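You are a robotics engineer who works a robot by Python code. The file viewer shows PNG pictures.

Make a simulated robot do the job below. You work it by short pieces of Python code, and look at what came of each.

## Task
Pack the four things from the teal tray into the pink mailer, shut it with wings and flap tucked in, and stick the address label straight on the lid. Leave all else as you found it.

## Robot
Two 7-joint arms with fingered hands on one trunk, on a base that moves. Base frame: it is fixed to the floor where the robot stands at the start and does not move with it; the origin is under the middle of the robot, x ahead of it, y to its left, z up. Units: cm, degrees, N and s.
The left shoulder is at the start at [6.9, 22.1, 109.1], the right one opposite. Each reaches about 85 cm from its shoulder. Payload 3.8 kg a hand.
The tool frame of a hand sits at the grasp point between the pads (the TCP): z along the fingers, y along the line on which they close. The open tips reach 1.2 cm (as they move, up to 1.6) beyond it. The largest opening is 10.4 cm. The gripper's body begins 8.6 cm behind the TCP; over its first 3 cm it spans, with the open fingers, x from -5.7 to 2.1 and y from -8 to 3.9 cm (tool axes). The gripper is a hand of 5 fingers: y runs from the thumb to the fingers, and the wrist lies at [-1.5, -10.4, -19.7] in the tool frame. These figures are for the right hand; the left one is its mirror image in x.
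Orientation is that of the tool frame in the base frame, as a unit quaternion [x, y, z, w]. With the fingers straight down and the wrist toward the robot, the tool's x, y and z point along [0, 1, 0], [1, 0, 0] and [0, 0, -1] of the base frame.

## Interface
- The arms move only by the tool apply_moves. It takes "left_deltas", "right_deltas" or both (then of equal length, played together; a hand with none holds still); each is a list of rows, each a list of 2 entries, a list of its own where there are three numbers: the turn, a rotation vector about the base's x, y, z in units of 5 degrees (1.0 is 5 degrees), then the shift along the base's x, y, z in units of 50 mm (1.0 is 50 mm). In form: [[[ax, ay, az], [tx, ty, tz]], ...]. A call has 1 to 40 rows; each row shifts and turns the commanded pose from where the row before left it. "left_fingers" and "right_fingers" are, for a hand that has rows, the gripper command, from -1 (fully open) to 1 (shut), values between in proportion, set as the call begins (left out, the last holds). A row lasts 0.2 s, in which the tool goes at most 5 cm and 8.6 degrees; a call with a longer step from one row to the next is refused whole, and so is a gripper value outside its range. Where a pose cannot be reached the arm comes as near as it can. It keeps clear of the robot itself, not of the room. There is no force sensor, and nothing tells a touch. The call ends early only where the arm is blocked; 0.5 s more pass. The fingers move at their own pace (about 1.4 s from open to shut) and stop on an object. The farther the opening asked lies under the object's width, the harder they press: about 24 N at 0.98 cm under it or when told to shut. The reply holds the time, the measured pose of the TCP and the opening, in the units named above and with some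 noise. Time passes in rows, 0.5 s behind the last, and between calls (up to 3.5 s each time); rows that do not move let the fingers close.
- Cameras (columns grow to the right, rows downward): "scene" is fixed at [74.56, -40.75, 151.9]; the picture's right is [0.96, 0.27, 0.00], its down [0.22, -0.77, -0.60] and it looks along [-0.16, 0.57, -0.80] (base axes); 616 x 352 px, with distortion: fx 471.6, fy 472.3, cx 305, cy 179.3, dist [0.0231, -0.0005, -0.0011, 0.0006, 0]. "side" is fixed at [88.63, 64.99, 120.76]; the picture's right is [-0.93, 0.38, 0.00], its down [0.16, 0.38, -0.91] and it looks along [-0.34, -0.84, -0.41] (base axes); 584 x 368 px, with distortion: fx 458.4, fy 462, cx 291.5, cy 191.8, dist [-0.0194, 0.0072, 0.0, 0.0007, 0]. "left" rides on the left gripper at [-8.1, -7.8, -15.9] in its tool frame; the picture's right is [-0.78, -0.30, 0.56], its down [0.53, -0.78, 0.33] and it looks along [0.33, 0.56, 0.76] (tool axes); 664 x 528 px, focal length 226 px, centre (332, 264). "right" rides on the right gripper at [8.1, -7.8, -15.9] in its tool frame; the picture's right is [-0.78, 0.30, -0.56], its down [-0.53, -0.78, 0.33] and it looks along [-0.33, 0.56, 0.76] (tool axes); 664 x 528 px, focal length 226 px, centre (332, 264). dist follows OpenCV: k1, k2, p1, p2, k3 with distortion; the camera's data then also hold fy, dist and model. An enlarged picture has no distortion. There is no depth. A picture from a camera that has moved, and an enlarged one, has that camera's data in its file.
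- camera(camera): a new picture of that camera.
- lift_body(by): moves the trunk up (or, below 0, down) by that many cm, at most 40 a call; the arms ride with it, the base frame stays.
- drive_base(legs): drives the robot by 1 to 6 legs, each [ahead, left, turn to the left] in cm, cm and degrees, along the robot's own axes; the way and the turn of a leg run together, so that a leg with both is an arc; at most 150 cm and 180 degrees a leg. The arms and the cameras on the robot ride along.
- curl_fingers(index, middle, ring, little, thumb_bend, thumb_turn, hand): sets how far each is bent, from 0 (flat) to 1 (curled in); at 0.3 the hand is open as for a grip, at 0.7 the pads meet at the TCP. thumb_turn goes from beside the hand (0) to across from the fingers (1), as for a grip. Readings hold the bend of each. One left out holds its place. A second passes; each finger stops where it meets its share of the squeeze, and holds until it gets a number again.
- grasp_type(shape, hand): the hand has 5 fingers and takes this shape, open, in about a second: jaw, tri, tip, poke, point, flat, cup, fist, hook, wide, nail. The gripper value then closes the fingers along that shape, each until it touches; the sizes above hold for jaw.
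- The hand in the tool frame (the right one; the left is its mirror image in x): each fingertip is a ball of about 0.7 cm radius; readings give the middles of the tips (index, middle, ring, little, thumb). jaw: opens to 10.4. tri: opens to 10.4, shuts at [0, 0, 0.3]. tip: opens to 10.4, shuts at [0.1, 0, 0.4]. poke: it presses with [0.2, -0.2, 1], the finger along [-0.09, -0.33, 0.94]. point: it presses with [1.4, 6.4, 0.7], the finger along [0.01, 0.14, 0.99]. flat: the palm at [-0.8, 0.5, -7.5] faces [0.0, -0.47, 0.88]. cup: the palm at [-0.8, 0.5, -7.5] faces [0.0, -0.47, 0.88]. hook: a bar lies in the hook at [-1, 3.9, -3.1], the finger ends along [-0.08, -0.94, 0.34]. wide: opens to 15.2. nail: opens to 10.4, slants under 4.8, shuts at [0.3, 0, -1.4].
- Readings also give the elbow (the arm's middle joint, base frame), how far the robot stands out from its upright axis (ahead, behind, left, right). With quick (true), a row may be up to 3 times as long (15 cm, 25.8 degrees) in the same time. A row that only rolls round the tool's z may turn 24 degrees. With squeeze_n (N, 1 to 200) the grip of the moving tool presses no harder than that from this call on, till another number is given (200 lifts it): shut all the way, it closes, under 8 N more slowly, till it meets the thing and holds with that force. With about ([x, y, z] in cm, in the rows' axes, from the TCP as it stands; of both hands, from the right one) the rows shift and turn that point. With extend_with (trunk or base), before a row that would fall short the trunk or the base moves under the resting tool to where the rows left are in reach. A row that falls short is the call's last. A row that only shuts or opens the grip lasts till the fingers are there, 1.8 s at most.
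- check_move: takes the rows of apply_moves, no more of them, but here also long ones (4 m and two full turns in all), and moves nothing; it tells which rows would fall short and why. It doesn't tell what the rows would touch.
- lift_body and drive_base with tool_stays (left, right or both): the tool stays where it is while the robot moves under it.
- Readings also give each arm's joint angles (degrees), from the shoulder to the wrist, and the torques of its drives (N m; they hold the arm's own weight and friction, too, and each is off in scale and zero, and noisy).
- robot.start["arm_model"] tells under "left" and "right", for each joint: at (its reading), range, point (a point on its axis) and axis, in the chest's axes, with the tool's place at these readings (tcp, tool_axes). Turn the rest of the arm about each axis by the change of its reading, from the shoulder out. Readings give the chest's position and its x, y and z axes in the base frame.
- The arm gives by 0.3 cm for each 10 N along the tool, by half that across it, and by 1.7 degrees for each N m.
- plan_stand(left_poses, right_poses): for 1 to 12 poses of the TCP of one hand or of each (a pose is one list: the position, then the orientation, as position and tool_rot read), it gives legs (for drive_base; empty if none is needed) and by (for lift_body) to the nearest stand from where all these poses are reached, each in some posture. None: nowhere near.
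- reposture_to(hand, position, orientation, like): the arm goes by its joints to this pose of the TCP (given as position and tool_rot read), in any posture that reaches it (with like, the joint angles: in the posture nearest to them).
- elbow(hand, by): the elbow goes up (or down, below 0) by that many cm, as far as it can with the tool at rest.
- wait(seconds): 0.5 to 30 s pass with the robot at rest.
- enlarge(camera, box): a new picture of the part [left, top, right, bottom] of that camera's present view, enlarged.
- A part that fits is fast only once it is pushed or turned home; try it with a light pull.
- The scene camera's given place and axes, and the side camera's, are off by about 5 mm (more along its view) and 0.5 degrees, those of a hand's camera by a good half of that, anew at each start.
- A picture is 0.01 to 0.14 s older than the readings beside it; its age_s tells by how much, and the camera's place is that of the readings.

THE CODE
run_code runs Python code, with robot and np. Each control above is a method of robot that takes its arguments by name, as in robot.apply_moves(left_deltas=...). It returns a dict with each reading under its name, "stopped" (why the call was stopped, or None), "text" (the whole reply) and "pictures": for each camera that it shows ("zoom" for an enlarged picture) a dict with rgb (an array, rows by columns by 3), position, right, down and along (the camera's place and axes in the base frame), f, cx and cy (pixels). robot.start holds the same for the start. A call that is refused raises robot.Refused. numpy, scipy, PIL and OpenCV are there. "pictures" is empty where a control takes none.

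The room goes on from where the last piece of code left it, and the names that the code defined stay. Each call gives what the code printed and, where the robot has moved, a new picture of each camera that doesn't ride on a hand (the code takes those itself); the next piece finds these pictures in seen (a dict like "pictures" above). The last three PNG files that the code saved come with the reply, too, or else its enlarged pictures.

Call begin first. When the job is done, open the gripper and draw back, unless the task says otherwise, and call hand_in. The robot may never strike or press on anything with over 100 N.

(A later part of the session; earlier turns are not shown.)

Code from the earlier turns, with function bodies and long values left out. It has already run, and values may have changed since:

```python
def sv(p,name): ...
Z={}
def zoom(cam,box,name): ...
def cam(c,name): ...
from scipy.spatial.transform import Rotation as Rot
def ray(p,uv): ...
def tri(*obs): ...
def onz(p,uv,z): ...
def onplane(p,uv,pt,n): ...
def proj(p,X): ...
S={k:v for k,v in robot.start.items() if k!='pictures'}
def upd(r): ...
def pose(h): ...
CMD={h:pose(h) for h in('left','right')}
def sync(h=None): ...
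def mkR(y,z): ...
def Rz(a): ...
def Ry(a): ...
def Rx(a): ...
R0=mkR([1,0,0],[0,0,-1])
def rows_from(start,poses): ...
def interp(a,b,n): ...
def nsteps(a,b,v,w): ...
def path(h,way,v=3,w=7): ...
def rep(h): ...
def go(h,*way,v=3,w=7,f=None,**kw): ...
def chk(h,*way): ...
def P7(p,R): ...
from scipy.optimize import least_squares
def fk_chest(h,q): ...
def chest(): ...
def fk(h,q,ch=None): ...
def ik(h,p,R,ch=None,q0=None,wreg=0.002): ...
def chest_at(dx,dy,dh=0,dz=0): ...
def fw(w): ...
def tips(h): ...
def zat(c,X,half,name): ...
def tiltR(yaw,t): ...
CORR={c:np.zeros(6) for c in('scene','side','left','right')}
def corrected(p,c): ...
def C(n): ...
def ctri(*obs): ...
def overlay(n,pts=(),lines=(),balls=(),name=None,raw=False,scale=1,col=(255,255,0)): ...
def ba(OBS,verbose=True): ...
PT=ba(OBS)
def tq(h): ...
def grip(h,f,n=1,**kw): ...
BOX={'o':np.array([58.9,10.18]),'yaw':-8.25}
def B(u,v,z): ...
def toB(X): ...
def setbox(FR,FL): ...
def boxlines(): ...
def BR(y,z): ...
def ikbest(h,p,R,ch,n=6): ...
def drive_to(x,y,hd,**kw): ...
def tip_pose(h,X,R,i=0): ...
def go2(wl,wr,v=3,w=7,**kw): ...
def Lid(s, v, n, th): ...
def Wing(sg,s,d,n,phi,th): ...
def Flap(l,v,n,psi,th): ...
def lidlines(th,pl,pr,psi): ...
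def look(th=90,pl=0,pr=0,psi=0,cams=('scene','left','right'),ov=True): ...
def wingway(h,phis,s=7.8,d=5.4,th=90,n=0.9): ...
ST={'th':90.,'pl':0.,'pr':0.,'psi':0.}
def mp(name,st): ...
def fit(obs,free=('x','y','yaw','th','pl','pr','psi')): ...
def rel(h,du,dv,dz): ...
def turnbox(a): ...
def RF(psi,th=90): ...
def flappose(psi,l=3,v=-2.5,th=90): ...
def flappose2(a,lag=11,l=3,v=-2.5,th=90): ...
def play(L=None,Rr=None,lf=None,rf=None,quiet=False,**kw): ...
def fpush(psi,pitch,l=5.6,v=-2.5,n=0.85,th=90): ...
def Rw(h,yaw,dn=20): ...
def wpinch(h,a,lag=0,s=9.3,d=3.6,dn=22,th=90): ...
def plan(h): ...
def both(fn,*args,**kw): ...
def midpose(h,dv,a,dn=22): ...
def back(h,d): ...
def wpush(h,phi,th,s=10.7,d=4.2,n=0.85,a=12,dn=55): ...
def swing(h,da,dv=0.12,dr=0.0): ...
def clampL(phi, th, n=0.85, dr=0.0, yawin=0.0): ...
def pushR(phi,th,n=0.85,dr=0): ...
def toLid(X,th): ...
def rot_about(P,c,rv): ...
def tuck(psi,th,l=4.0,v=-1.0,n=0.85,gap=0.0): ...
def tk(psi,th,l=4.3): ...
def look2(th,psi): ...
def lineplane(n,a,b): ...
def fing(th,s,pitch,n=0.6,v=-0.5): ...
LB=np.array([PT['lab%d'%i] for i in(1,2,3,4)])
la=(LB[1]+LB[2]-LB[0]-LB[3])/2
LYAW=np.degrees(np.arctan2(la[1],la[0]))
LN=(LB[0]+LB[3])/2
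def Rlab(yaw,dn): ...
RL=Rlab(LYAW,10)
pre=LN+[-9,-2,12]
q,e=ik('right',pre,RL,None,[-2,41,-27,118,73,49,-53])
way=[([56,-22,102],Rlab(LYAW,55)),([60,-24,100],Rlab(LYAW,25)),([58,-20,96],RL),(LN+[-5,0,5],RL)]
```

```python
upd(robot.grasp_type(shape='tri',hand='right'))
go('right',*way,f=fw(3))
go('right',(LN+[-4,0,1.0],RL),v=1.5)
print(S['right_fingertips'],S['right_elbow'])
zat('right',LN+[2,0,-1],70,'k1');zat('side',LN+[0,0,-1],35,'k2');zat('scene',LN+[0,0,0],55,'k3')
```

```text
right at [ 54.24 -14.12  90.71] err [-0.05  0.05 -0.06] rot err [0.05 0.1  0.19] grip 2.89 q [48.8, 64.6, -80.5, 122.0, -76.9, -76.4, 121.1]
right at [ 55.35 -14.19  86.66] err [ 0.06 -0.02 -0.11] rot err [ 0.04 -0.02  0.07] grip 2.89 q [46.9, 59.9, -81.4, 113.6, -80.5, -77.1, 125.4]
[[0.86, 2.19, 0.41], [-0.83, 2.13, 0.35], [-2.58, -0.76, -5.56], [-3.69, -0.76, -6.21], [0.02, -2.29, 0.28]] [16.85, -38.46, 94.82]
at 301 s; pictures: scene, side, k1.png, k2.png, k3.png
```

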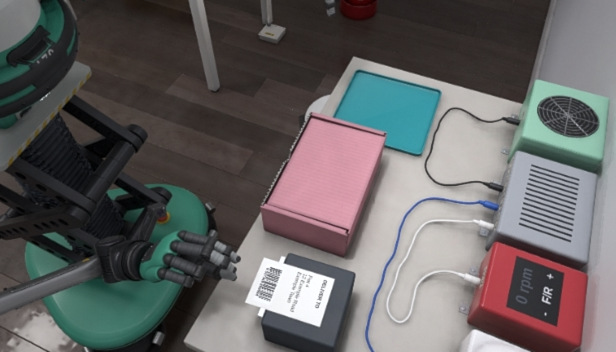

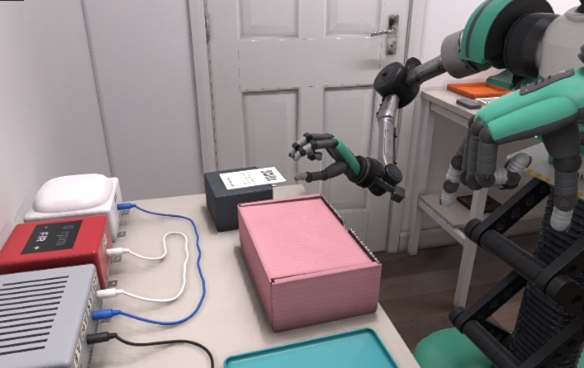

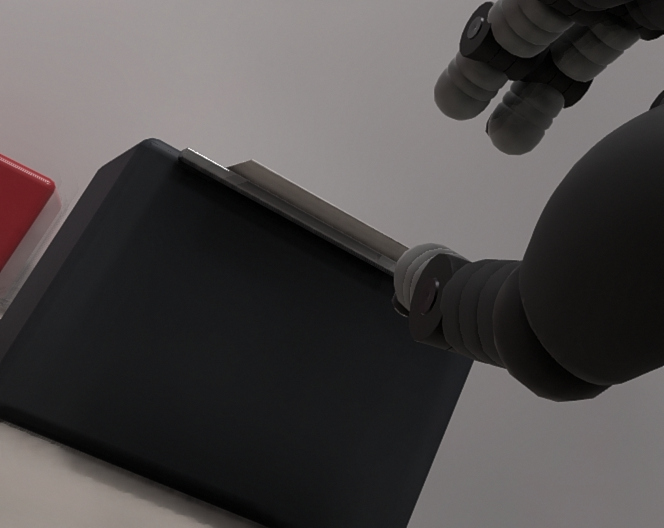

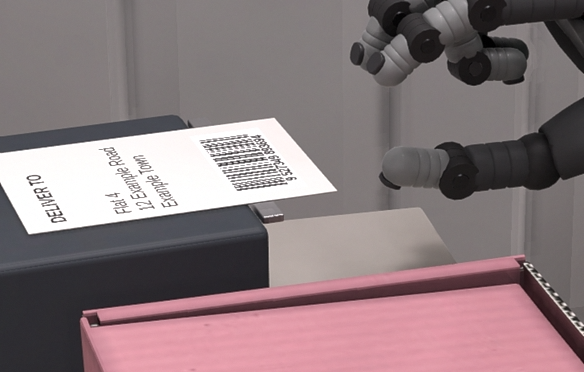

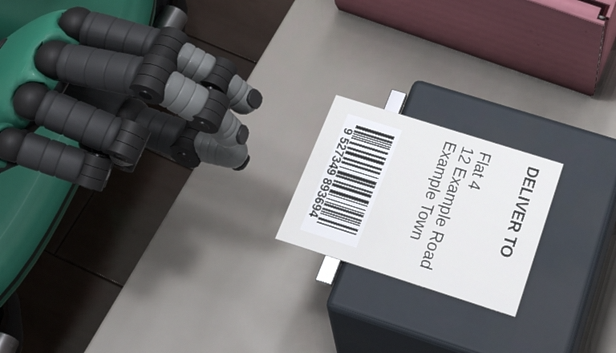

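```python
for a,b in(('k1','m1'),('k2','m2'),('k3','m3')):Z[b]=Z[a]
# the first fingertip pictures were overwritten by name: keep their constraint as a prior instead
PRI={c:CORR[c].copy() for c in CORR}
T=tips('right')
overlay('m1',balls=T[[0,1,4]],pts=LB);overlay('m2',balls=T[[0,1,4]],pts=LB)
print('lab1',ctri(('m1',(251,160)),('m2',(337,190)),('m3',(335,95))))
print('lab4',ctri(('m2',(274,118)),('m3',(275,238))))
print('lab2',ctri(('m2',(29,234)),('m3',(563,164))))
print('bar',ctri(('m1',(187,148)),('m2',(283,214)),('m3',(392,91))),onz(C('m3'),(317,281),85.5))
print('thumb',T[4],ctri(('m1',(424,275)),('m2',(403,165)),('m3',(233,155))))
print('index',T[0],ctri(('m1',(463,93)),('m2',(392,66)),('m3',(245,98))))
```

```text
lab1 (array([ 59.47, -10.39,  85.7 ]), array([0.11, 0.1 , 0.08]))
lab4 (array([ 59.17, -17.96,  85.79]), array([0.06, 0.06]))
lab2 (array([ 70.86, -10.87,  85.75]), array([0.06, 0.06]))
bar (array([61.99, -9.34, 85.59]), array([0.09, 0.08, 0.05])) [ 61.54 -19.22  85.5 ]
thumb [ 55.23 -14.16  84.36] (array([ 55.44, -14.09,  84.58]), array([0.13, 0.13, 0.09]))
index [ 56.17 -13.36  88.75] (array([ 56.24, -13.28,  89.04]), array([0.14, 0.11, 0.09]))
at 301 s; pictures: m1.png, m2.png
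```

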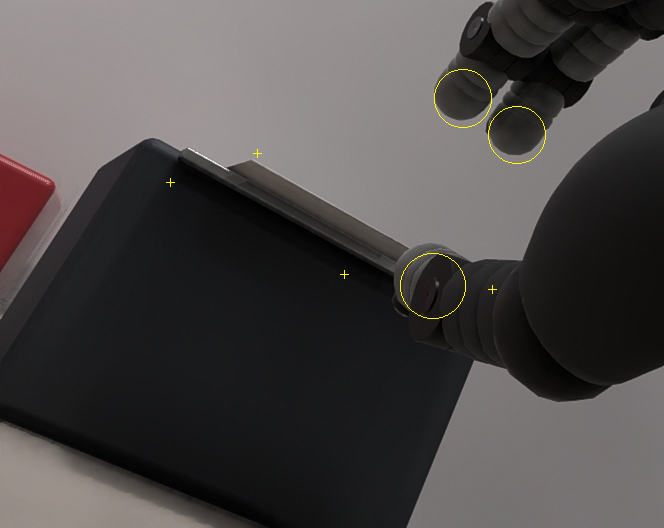

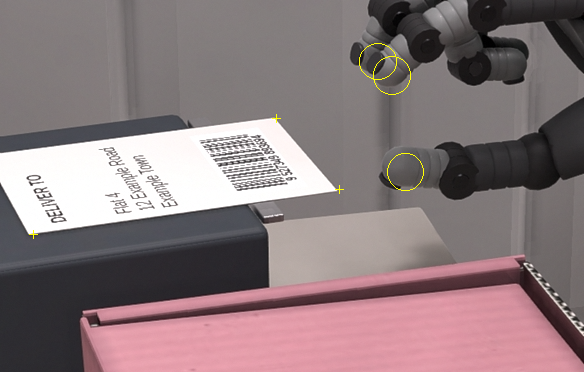

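```python
RL=Rlab(LYAW,4);ex=Rz(LYAW).apply([1,0,0])
PK=np.array([LN[0],LN[1],85.85])+0.85*ex
go('right',(PK-4*ex,RL),v=1)
go('right',(PK,RL),v=0.8)
print(tips('right')[[0,1,4]])
zat('right',LN+[1.5,0,0],55,'k1');zat('side',LN+[0,0,-1],35,'k2');zat('scene',LN+[2,0,0],50,'k3')
```

```text
right at [ 56.08 -14.05  85.81] err [-0.06 -0.01 -0.04] rot err [-0.14 -0.27  0.14] grip 2.89 q [47.8, 55.0, -83.8, 104.6, -87.0, -81.8, 130.4]
right at [ 60.05 -14.27  85.88] err [-0.09 -0.07  0.03] rot err [-0.08 -0.1   0.08] grip 2.89 q [50.3, 51.2, -81.7, 98.2, -85.5, -77.8, 132.7]
[[ 60.64 -13.43  88.04]
 [ 60.51 -15.12  87.98]
 [ 60.17 -14.26  83.58]]
at 303 s; pictures: scene, side, k1.png, k2.png, k3.png
```

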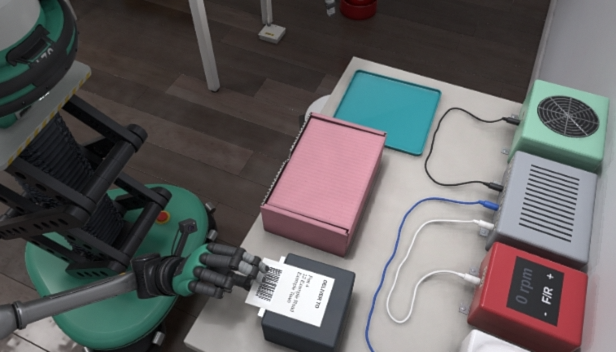

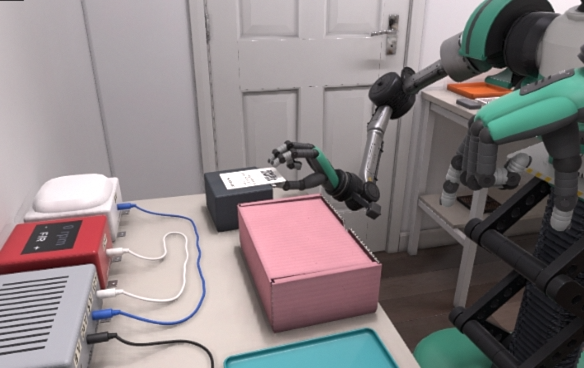

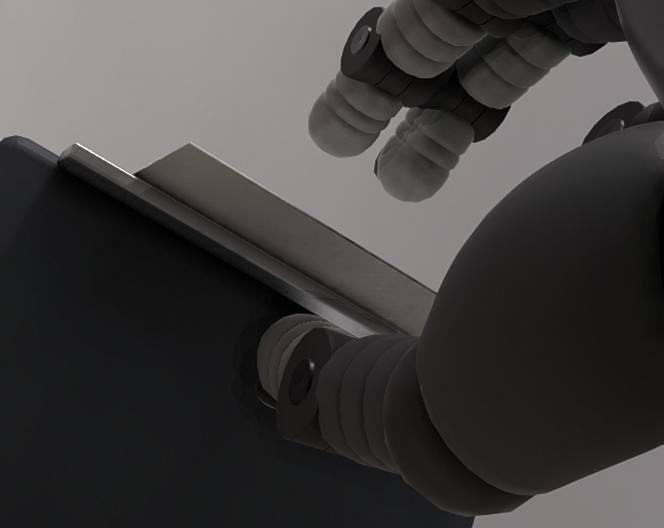

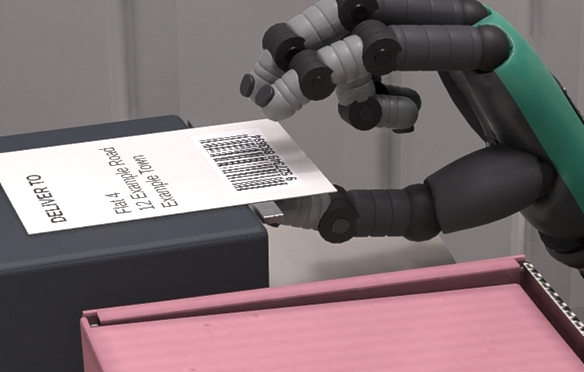

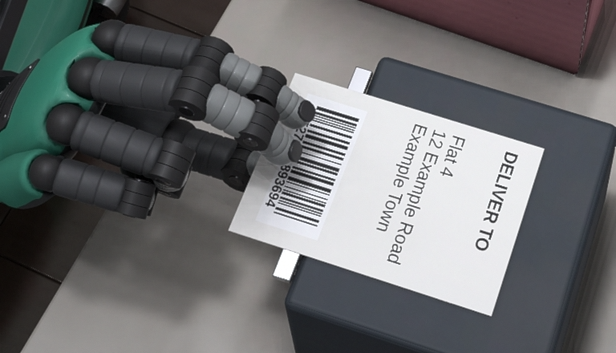

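```python
PK=PK+0.35*ex-[0,0,0.05]
go('right',(PK,RL),v=0.5)
grip('right',1,n=5,squeeze_n=12)
zat('side',LN+[3,0,-1],35,'k1')
print(tq('right'))
go('right',(PK-0.8*ex+[0,0,0.8],RL),v=0.25)
print(tq('right'),S['right_fingertips'])
zat('side',LN+[3,0,-1],35,'k2');zat('scene',LN+[3,0,0],50,'k3')
```

```text
right at [ 60.61 -14.08  85.86] err [0.12 0.14 0.06] rot err [-0.08 -0.1   0.08] grip 2.89 q [50.6, 50.5, -81.5, 97.3, -85.4, -77.4, 132.9]
grip 0.0 [[0.82, 0.64, 0.41], [-0.91, 0.39, 0.32], [-2.53, -0.69, -6.32], [-3.55, -0.8, -6.81], [0.0, -0.64, 0.26]]
[ 7.81  2.3   9.84  2.34 -0.92 -1.05  0.09]
right at [ 59.66 -14.12  86.54] err [-0.03  0.06 -0.06] rot err [-0.08 -0.1   0.08] grip 0.0 q [50.2, 52.3, -81.3, 100.3, -85.1, -77.5, 131.7]
[ 8.26  2.46  9.68  3.11 -0.95 -1.04  0.06] [[0.82, 0.64, 0.41], [-0.91, 0.39, 0.32], [-2.49, -0.4, -6.59], [-3.67, -0.48, -7.08], [0.0, -0.64, 0.26]]
at 308 s; pictures: scene, side, k1.png, k2.png, k3.png
```

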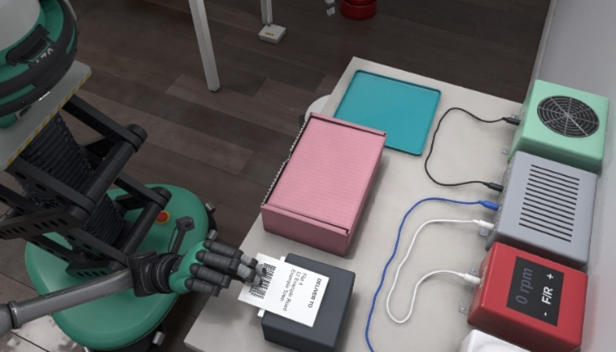

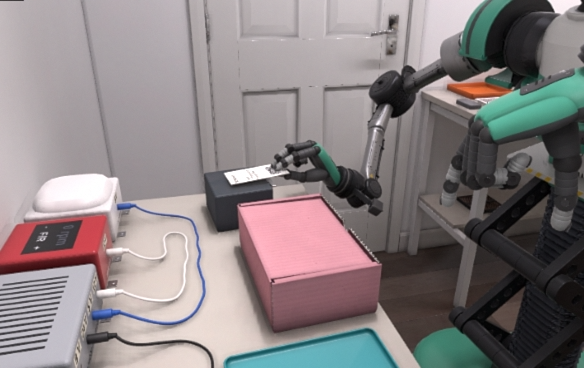

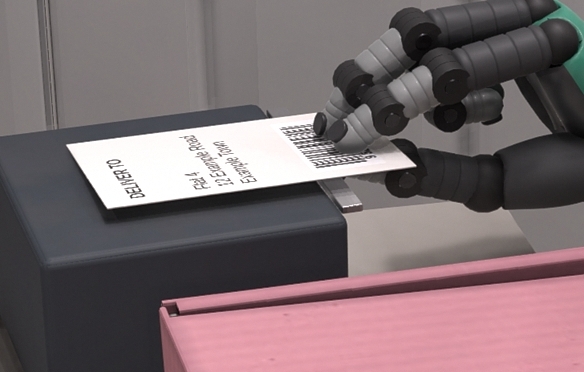

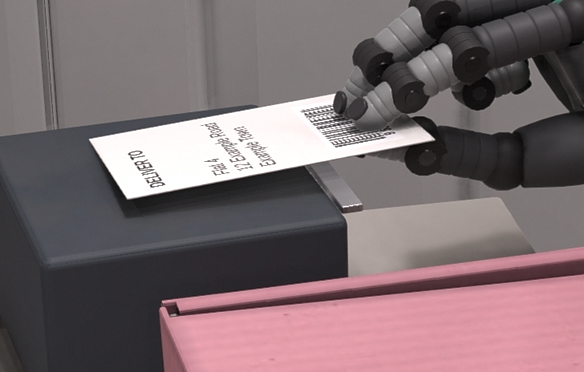

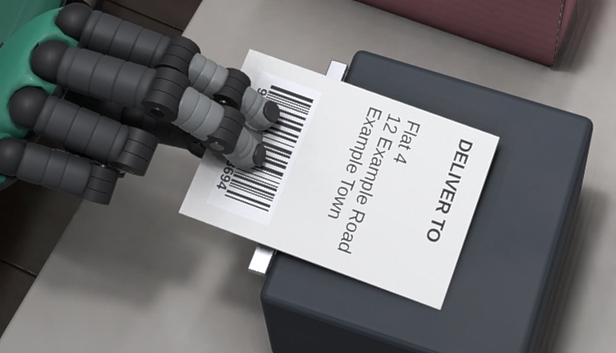

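```python
go('right',(PK-1.5*ex+[0,0,8],RL),v=1.5)
RP=Rlab(BOX['yaw'],14)
go('right',(B(3,0,94),RP),v=2.5)
X=B(7.5,0,92.5)
zat('scene',X,50,'n1');zat('side',X,45,'n2');zat('right',X,90,'n3')
print(S['right_fingertips'])
```

```text
right at [ 59.03 -14.13  93.7 ] err [ 0.04  0.03 -0.1 ] rot err [-0.13 -0.04  0.14] grip 0.0 q [53.9, 59.4, -78.5, 113.6, -78.3, -73.8, 124.2]
right at [60.25  9.53 94.19] err [0.01 0.13 0.19] rot err [-0.12  0.09  0.17] grip 0.0 q [56.1, 17.4, -78.4, 101.2, -66.2, -79.4, 90.3]
[[0.82, 0.64, 0.41], [-0.91, 0.39, 0.32], [-2.49, -0.4, -6.59], [-3.67, -0.48, -7.08], [0.0, -0.64, 0.26]]
at 312 s; pictures: scene, side, n1.png, n2.png, n3.png
```

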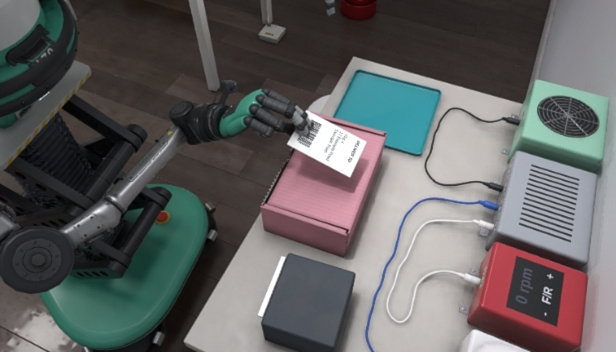

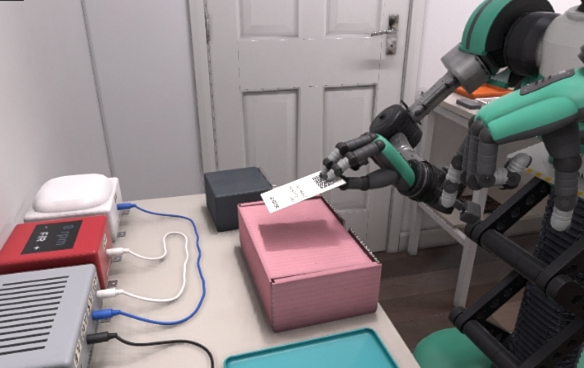

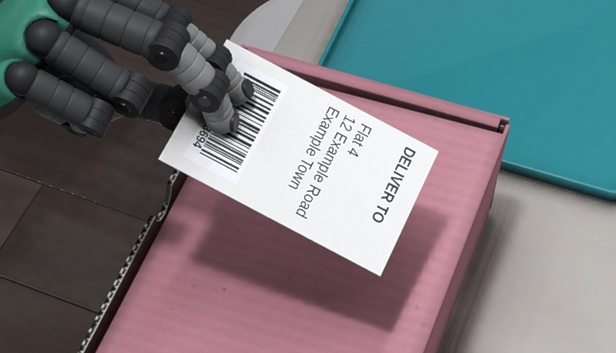

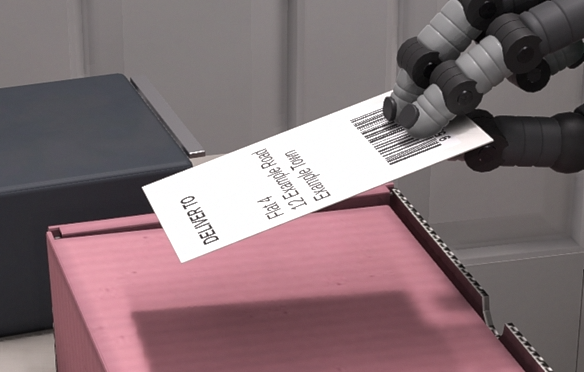

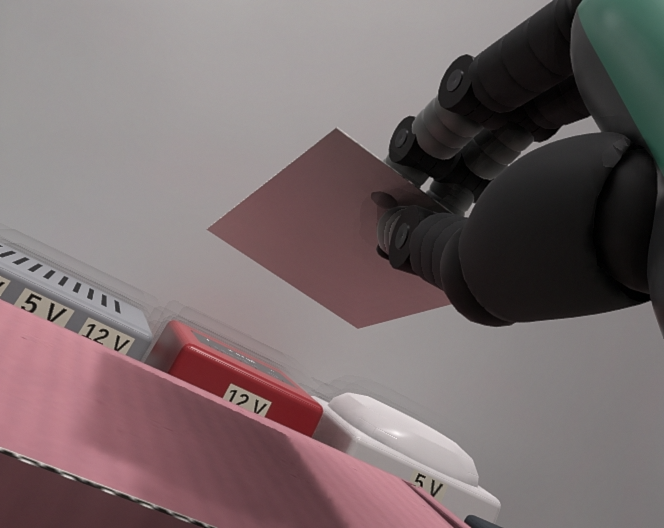

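```python
LL_,LW_=11.38,7.55
LC={'nl':[-LL_/2,LW_/2,0],'fl':[LL_/2,LW_/2,0],'fr':[LL_/2,-LW_/2,0],'nr':[-LL_/2,-LW_/2,0]}
def fitlab(obs,X0):
    def f(x):
        R=Rot.from_rotvec(x[3:]);r=[]
        for n,d in obs.items():
            cm=C(n)
            for k,uv in d.items():
                X=x[:3]+R.apply(LC[k]);r+=list((proj(cm,X)-uv)*((X-cm['position'])@cm['along'])/cm['f'])
        return r
    s=least_squares(f,np.r_[X0,0,0,0]);R=Rot.from_rotvec(s.x[3:])
    print('label centre',toB(s.x[:3]),'yaw,pitch,roll rel box',(Rz(-BOX['yaw'])*R).as_euler('ZYX',degrees=True),'rms',np.sqrt(np.mean(s.fun**2)).round(3))
    print(toB(s.x[:3]+R.apply(list(LC.values()))))
    return s.x[:3],R
lp,lR=fitlab({'n1':{'nl':(228,39),'fl':(439,151),'fr':(380,277),'nr':(158,160)},'n2':{'nl':(493,140),'fl':(181,263),'fr':(142,187)},'n3':{'nl':(337,128),'fl':(207,229),'fr':(358,328)}},B(7.5,0,92.5))
p,R=CMD['right'];LT=(R.inv().apply(lp-p),R.inv()*lR);print(LT[0])
print('lid FL',toB(ctri(('v_scene',(270,41)),('v_right',(1,190)))[0]))
print('lid BL',toB(ctri(('v_scene',(452,86)),('v_right',(262,28)),('v_side',(204,260)))[0]))
print('lid BR',toB(ctri(('v_scene',(366,321)),('v_right',(577,254)),('v_side',(128,85)))[0]))
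print('lid FR',toB(onplane(C('v_right'),(476,443),B(0,-10.45,0),B(0,1,0)-B(0,0,0))),toB(onplane(C('n2'),(389,203),B(0,-10.45,0),B(0,1,0)-B(0,0,0))))
```

```text
label centre [ 7.33 -0.27 92.96] yaw,pitch,roll rel box [-1.64 16.47  5.44] rms 0.047
[[ 2.08  3.64 94.91]
 [12.99  3.32 91.69]
 [12.57 -4.18 91.  ]
 [ 1.66 -3.87 94.23]]
[-0.27  0.03  4.45]
lid FL [ 0.46 10.34 85.85]
lid BL [14.84 10.66 86.19]
lid BR [ 14.97 -10.57  86.17]
lid FR [  0.22 -10.45  86.15] [  0.5  -10.45  85.9 ]
at 312 s; pictures: none, as the robot has not moved
```

```python
def labpose(uf,v,zf,al,dyaw=0,droll=0):
    Rl=Rz(BOX['yaw']+dyaw)*Ry(al)*Rx(droll);c=B(uf,v,zf)-Rl.apply([LL_/2,0,0])
    R=Rl*LT[1].inv();return (c-R.apply(LT[0]),R)
RLh=Rz(BOX['yaw']-90)*R0*Ry(10)
grip('left',fw(3.2),n=3)
TLf=np.array(S['left_fingertips']);print(TLf)
def lpin(u,v,z): return (B(u,v,z)-RLh.apply(TLf[[0,4]].mean(0)),RLh)
wl=[lpin(12,16,97),lpin(12.3,0,93)]
chk('left',*wl,lpin(12.3,0,87))
chk('right',labpose(13.3,0,88,15),labpose(13.3,0,86.2,15))
go('right',labpose(13.3,0,88,15),labpose(13.3,0,86.8,15),v=1)
X=B(7.5,0,87.5)
zat('scene',X,62,'n1');zat('side',X,55,'n2');zat('right',X,100,'n3')
```

```text
grip 2.99 [[-0.05, 2.3, 0.39], [0.83, -0.44, -4.73], [2.49, -0.7, -5.65], [3.63, -0.79, -6.2], [-0.01, -2.35, 0.28]]
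[[-0.05  2.3   0.39]
 [ 0.83 -0.44 -4.73]
 [ 2.49 -0.7  -5.65]
 [ 3.63 -0.79 -6.2 ]
 [-0.01 -2.35  0.28]]
every row is in reach
left fingertips at the last pose, as now bent (base frame): [[69.4, 6.1, 87.0], [69.7, 8.8, 92.2], [71.1, 9.0, 93.3], [72.1, 9.0, 94.1], [69.8, 10.8, 87.1]]
every row is in reach
right fingertips at the last pose, as now bent (base frame): [[61.3, 10.4, 89.1], [61.2, 8.7, 89.0], [54.1, 7.4, 89.9], [53.5, 6.2, 90.1], [60.9, 9.5, 88.0]]
right at [60.66  9.57 89.36] err [-0.03  0.08  0.17] rot err [0.22 0.38 0.24] grip 0.0 q [55.7, 19.2, -82.8, 95.9, -70.2, -76.0, 95.9]
at 316 s; pictures: scene, side, n1.png, n2.png, n3.png
```

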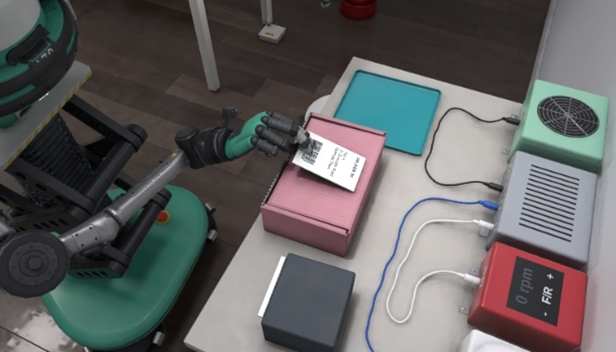

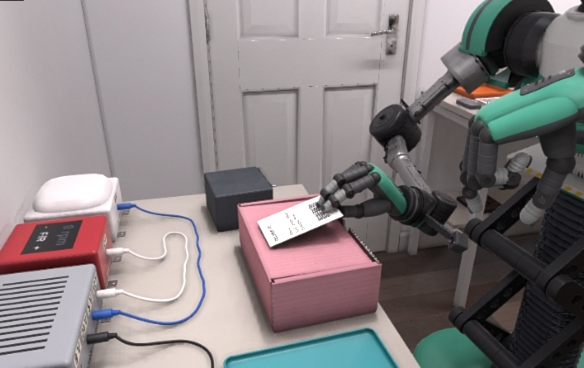

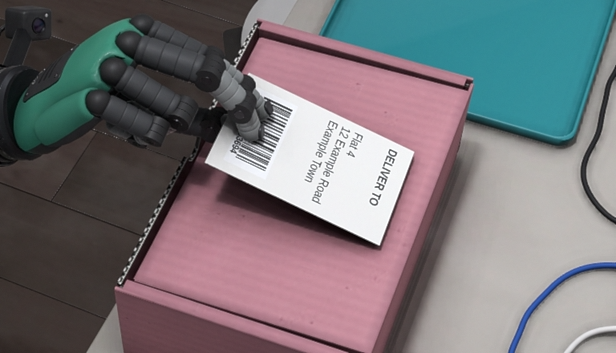

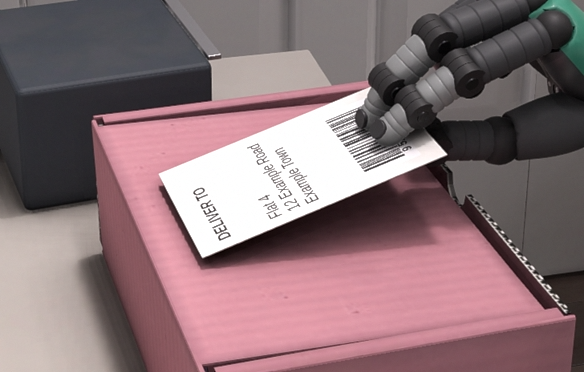

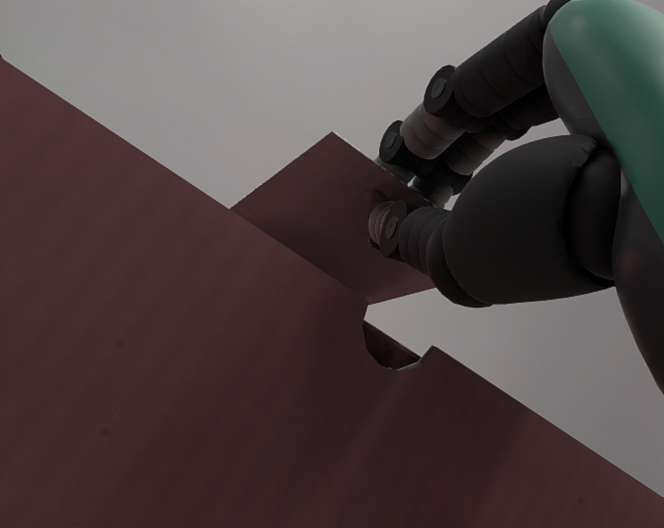

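```python
lp,lR=fitlab({'n1':{'nl':(248,73),'fl':(414,151),'fr':(380,245),'nr':(204,163)},'n2':{'nl':(447,156),'fl':(203,258),'fr':(159,174)},'n3':{'nl':(332,132)}},B(7.5,0,88))
c1=[toB(onz(C('n1'),p,z)) for p,z in[((260,38),85.87),((133,280),85.87),((467,93),86.18),((370,345),86.18)]];print(np.array(c1))
print('front edge',np.degrees(np.arctan2(c1[1][0]-c1[0][0],c1[0][1]-c1[1][1])),'left edge',np.degrees(np.arctan2(c1[2][1]-c1[0][1],c1[2][0]-c1[0][0])),'right edge',np.degrees(np.arctan2(c1[3][1]-c1[1][1],c1[3][0]-c1[1][0])))
overlay('n1',lines=boxlines()+[[B(1.96,-3.78,85.9),B(13.34,-3.78,86.15),B(13.34,3.78,86.15),B(1.96,3.78,85.9),B(1.96,-3.78,85.9)]])
```

```text
label centre [ 7.78  0.08 88.29] yaw,pitch,roll rel box [ 1.21 15.28 -0.47] rms 0.04
[[ 2.21  3.74 89.76]
 [13.18  3.97 86.76]
 [13.36 -3.58 86.82]
 [ 2.38 -3.81 89.82]]
[[  0.52  10.34  85.87]
 [  0.49 -10.57  85.87]
 [ 14.85  10.36  86.18]
 [ 14.84  -9.9   86.18]]
front edge -0.09378256563678801 left edge 0.11244237162622925 right edge 2.651922565675485
at 316 s; pictures: n1.png
```

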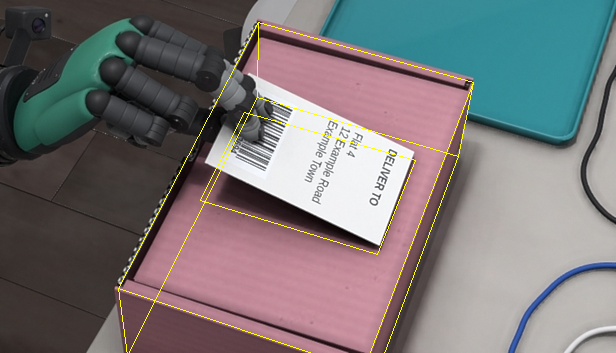

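```python
go('right',labpose(13.33,-0.1,86.6,15,-1.1,0.4),v=0.5)
go('left',*wl)
go('left',lpin(12.3,0,88.6),v=1.5)
go('right',labpose(13.33,-0.1,86.15,15,-1.1,0.4),v=0.3)
print(toB(tips('left'))[[0,4]])
X=B(7.5,0,87.5)
zat('scene',X,62,'n1');zat('side',X,55,'n2');zat('left',X,100,'n3')
```

```text
right at [60.77  9.57 89.09] err [ 0.03 -0.01  0.1 ] rot err [-0.1   0.13  0.07] grip 0.0 q [55.3, 18.1, -82.7, 94.7, -70.8, -77.2, 95.6]
left at [69.67  8.55 93.39] err [0.2  0.05 0.05] rot err [ 0.03  0.12 -0.11] grip 2.97 q [90.6, 9.3, -46.9, 43.1, 81.7, -84.9, -69.3]
left at [69.46  8.48 88.9 ] err [-0.01 -0.02 -0.04] rot err [ 0.03  0.12 -0.11] grip 2.97 q [85.9, 9.9, -47.1, 44.7, 80.5, -81.8, -70.9]
right at [60.78  9.72 88.67] err [0.04 0.14 0.13] rot err [-0.12  0.12 -0.16] grip 0.0 q [55.0, 17.7, -82.9, 93.7, -71.2, -77.3, 96.3]
[[12.31 -2.35 88.46]
 [12.34  2.3  88.57]]
at 321 s; pictures: scene, side, n1.png, n2.png, n3.png
```

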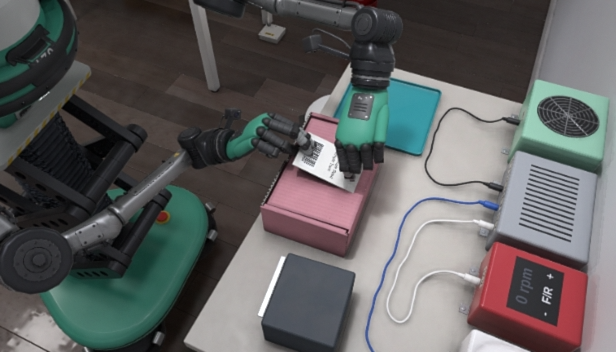

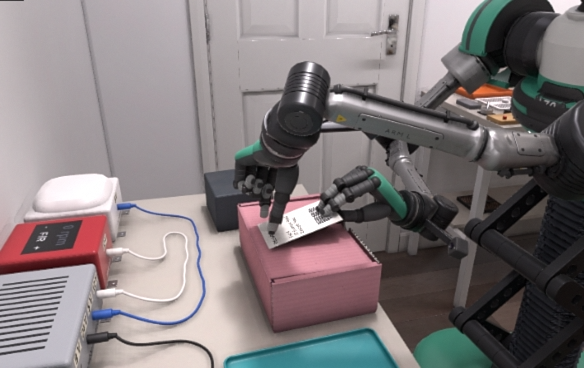

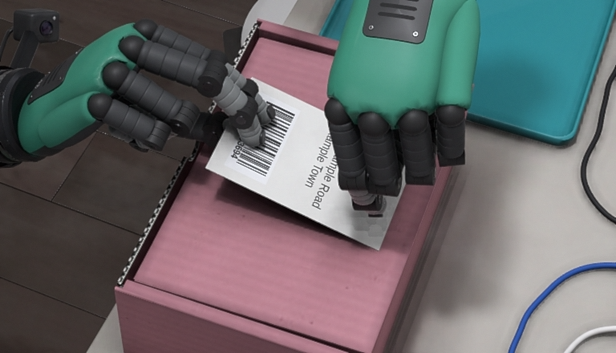

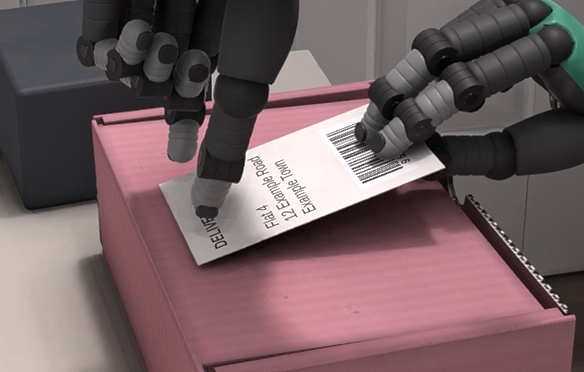

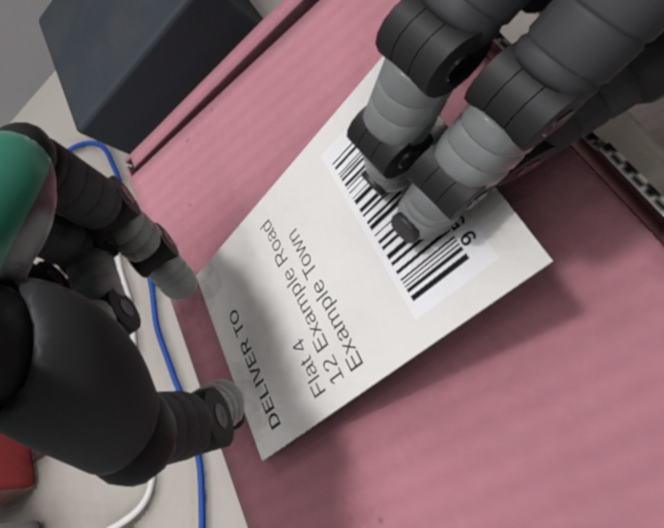

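```python
lp,lR=fitlab({'n1':{'nl':(248,77),'fr':(379,250),'nr':(205,167)},'n2':{'nl':(445,166),'fl':(199,265),'fr':(159,184)},'n3':{'nl':(552,261),'fl':(262,460),'fr':(196,277)}},B(7.5,0,88))
for z in(87.8,87.5,87.3,87.15,87.0):
    go('left',lpin(12.3,0,z),quiet=True,v=0.5);print(z,toB(tips('left'))[[0,4],2],tq('left'))
zat('side',B(9,0,87.5),40,'n2');zat('left',X,100,'n3')
```

```text
label centre [ 7.82  0.14 87.83] yaw,pitch,roll rel box [ 0.49 14.81  0.91] rms 0.061
[[ 2.3   3.87 89.34]
 [13.31  3.96 86.43]
 [13.34 -3.59 86.32]
 [ 2.34 -3.68 89.23]]
87.8 [87.83 87.94] [18.2  -0.67  3.62  4.81  0.76  0.37  0.06]
87.5 [87.47 87.58] [17.73 -1.52  3.83  4.56  0.8   0.35  0.  ]
87.3 [87.39 87.5 ] [17.86 -1.42  3.76  4.53  0.74  0.26  0.02]
87.15 [87.07 87.16] [16.84 -1.51  3.    3.92  0.62  0.13  0.01]
87.0 [87.04 87.28] [15.36 -1.14  3.04  3.9   0.46  0.15 -0.05]
at 324 s; pictures: scene, side, n2.png, n3.png
```

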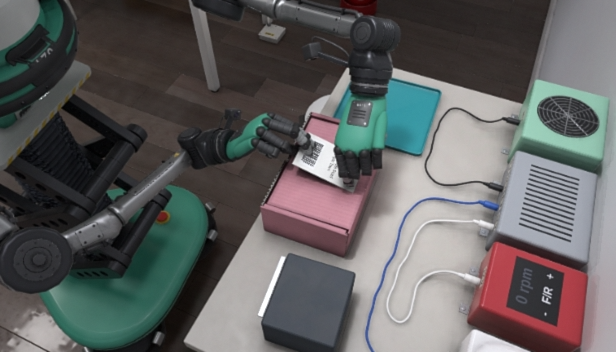

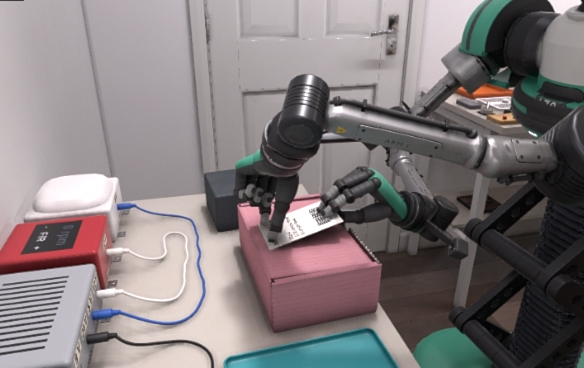

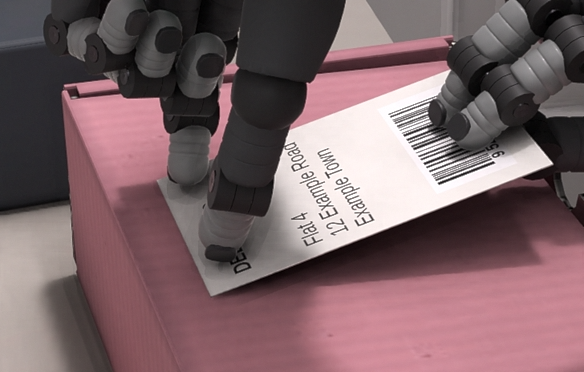

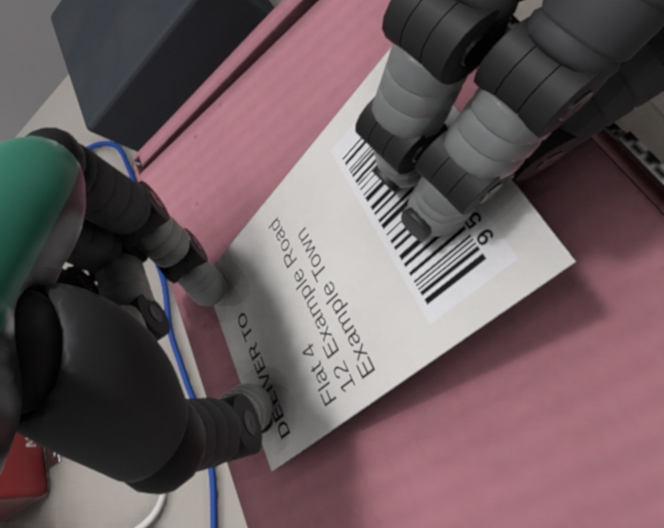

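```python
upd(robot.curl_fingers(index=0.55,middle=0.55,hand='right'));print(S['right_fingertips'],toB(tips('right'))[4])
zat('side',B(7,0,87.5),45,'n1')
go('right',rel('right',-1.4,0,-0.1),rel('right',-3.5,0,-0.1),v=0.3)
zat('side',B(7,0,87.5),45,'n2');zat('left',X,100,'n3')
```

```text
[[0.99, 1.72, 0.35], [-0.39, 1.71, 0.33], [-2.49, -0.4, -6.59], [-3.67, -0.48, -7.08], [0.1, -0.58, 0.29]] [ 3.62  0.43 88.01]
right at [57.31  9.91 88.54] err [0.06 0.   0.1 ] rot err [-0.11  0.01 -0.04] grip 1.72 q [53.2, 19.3, -85.2, 99.6, -72.5, -81.1, 93.2]
at 329 s; pictures: scene, side, n1.png, n2.png, n3.png
```

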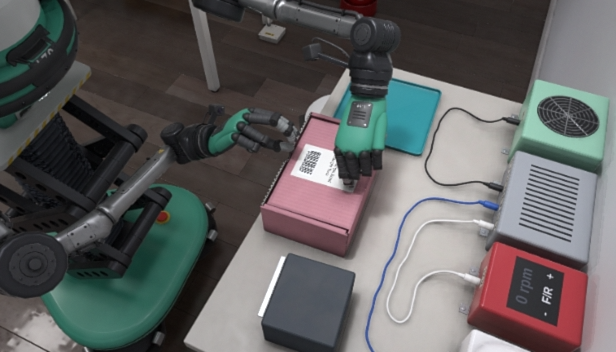

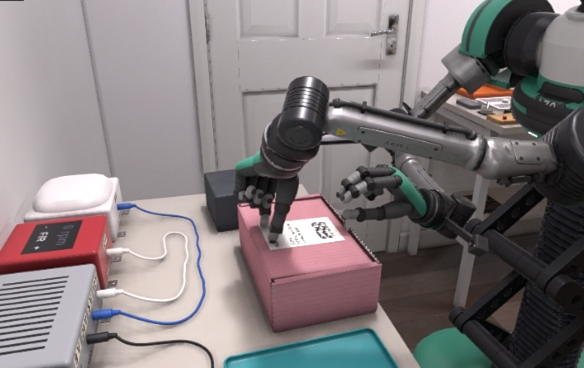

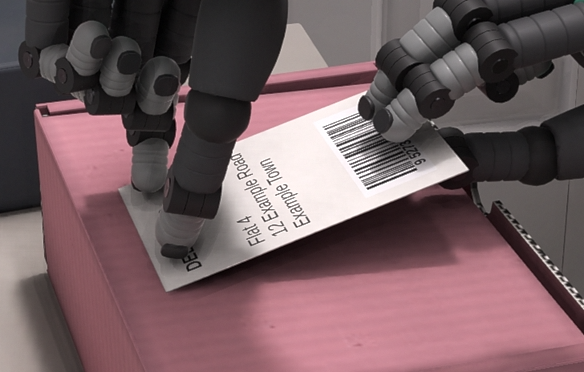

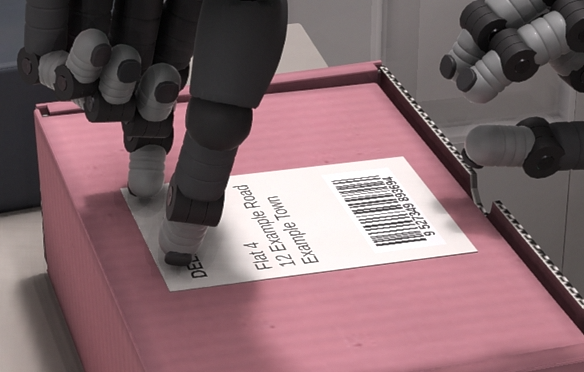

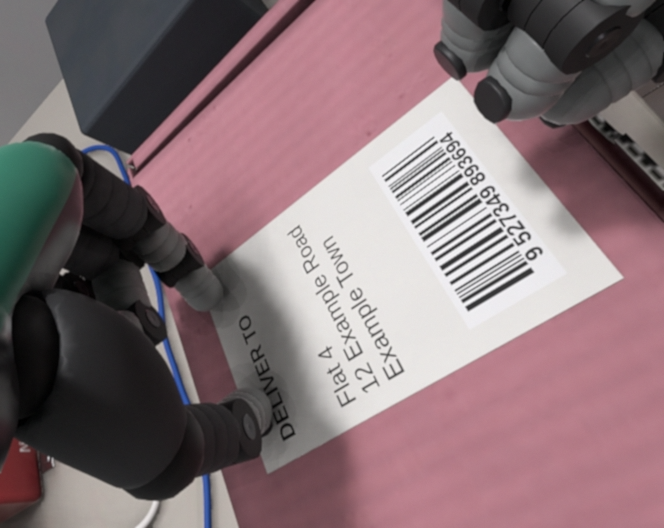

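```python
go('right',rel('right',-3,-6,5))
zat('scene',B(7.5,0,86),62,'n1')
lp,lR=fitlab({'n2':{'nl':(478,251),'fl':(169,291),'fr':(122,188),'nr':(403,157)},'n3':{'nl':(623,278),'fl':(267,473),'nr':(455,77)}},B(7.5,0,86))
```

```text
right at [53.56  4.25 93.68] err [-0.14  0.03  0.24] rot err [-0.02  0.18  0.23] grip 1.72 q [53.0, 33.2, -83.1, 119.7, -69.5, -81.6, 86.7]
label centre [ 7.53  0.19 86.06] yaw,pitch,roll rel box [-0.1  -1.68 -0.11] rms 0.026
[[ 1.85  3.98 85.89]
 [13.22  3.96 86.22]
 [13.21 -3.59 86.24]
 [ 1.84 -3.57 85.9 ]]
at 330 s; pictures: scene, side, n1.png
```

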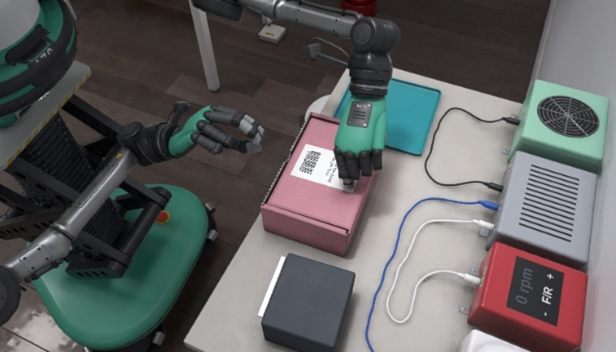

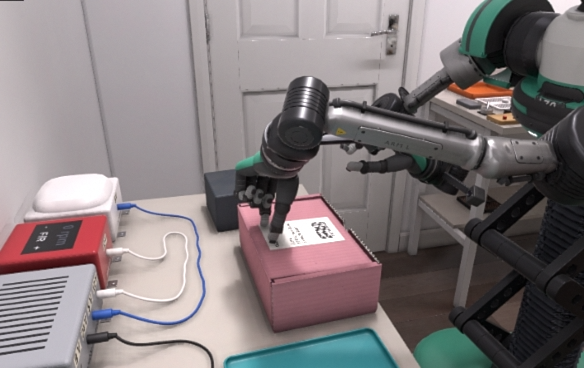

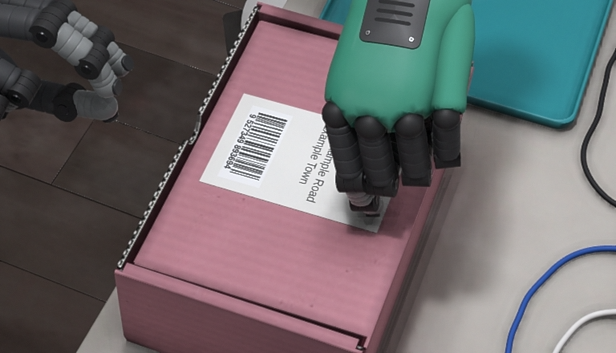

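```python
def press(u,v=0.2,z0=87.5,drop=4.6,zmin=85.7):
    go('left',lpin(u,v,88.2),quiet=True,v=1.2)
    go('left',lpin(u,v,z0),quiet=True,v=0.5);t0=tq('left')[0];z=z0
    while z>zmin:
        z-=0.3 if z>86.95 else 0.15
        go('left',lpin(u,v,z),quiet=True)
        if t0-tq('left')[0]>drop:break
    upd(robot.wait(seconds=1.2))
    print('u',u,'cmd',round(z,2),'tips',toB(tips('left'))[[0,4],2],'dj1',round(t0-tq('left')[0],1))
    go('left',lpin(u,v,88.2),quiet=True,v=0.6)
go('left',lpin(12.3,0,88.2),quiet=True,v=0.5)
for u in(12.1,7.5,2.9):press(u)
zat('side',B(7,0,86.5),55,'n2');zat('left',B(7.5,0,86),120,'n3')
```

```text
u 12.1 cmd 86.45 tips [86.88 86.88] dj1 4.4
u 7.5 cmd 86.15 tips [86.79 86.89] dj1 6.1
u 2.9 cmd 86.0 tips [86.62 86.67] dj1 5.4
at 354 s; pictures: scene, side, n2.png, n3.png
```

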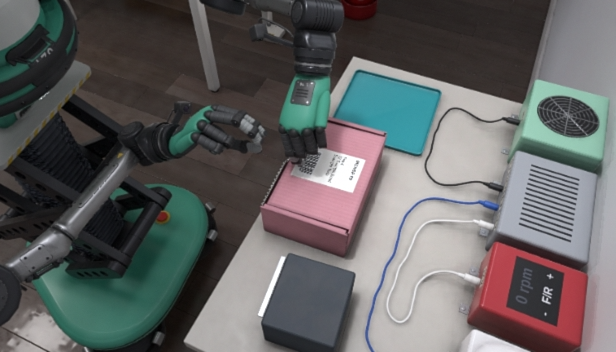

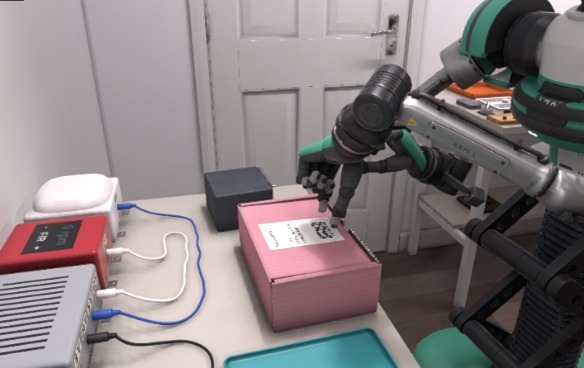

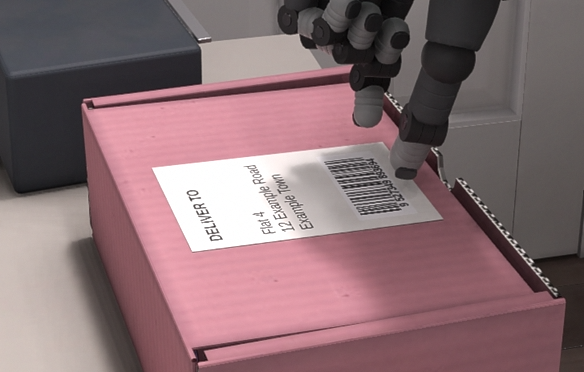

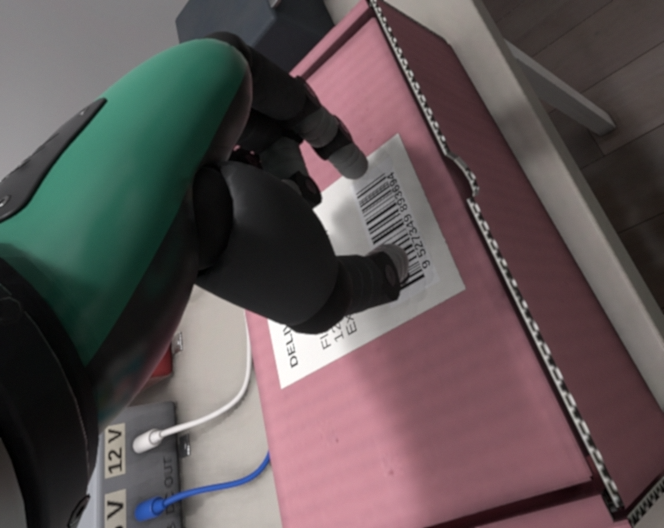

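```python
for u in(5.2,9.8):press(u)
grip('left',fw(0.4),n=3);TLf=np.array(S['left_fingertips'])
for u in(11.3,7.5,3.7):press(u)
go('left',lpin(7.5,8,92))
zat('scene',B(7.5,0,86),62,'n1');zat('side',B(7,0,86.5),55,'n2');zat('left',B(7.5,0,86),110,'n3')
```

```text
u 5.2 cmd 86.15 tips [86.71 86.77] dj1 5.7
u 9.8 cmd 86.3 tips [86.72 86.84] dj1 5.6
grip 0.41 [[-0.1, 1.02, 0.53], [0.86, -0.38, -4.73], [2.47, -0.65, -5.56], [3.67, -0.76, -6.27], [0.01, -1.02, 0.3]]
u 11.3 cmd 86.15 tips [86.96 87.02] dj1 5.2
u 7.5 cmd 86.15 tips [86.68 86.82] dj1 4.8
u 3.7 cmd 86.0 tips [86.66 86.77] dj1 5.4
left at [65.33 17.1  92.51] err [-0.12  0.15  0.09] rot err [-0.09  0.12 -0.12] grip 0.4 q [79.8, 27.4, -43.2, 68.9, 85.9, -88.7, -63.9]
at 399 s; pictures: scene, side, n1.png, n2.png, n3.png
```

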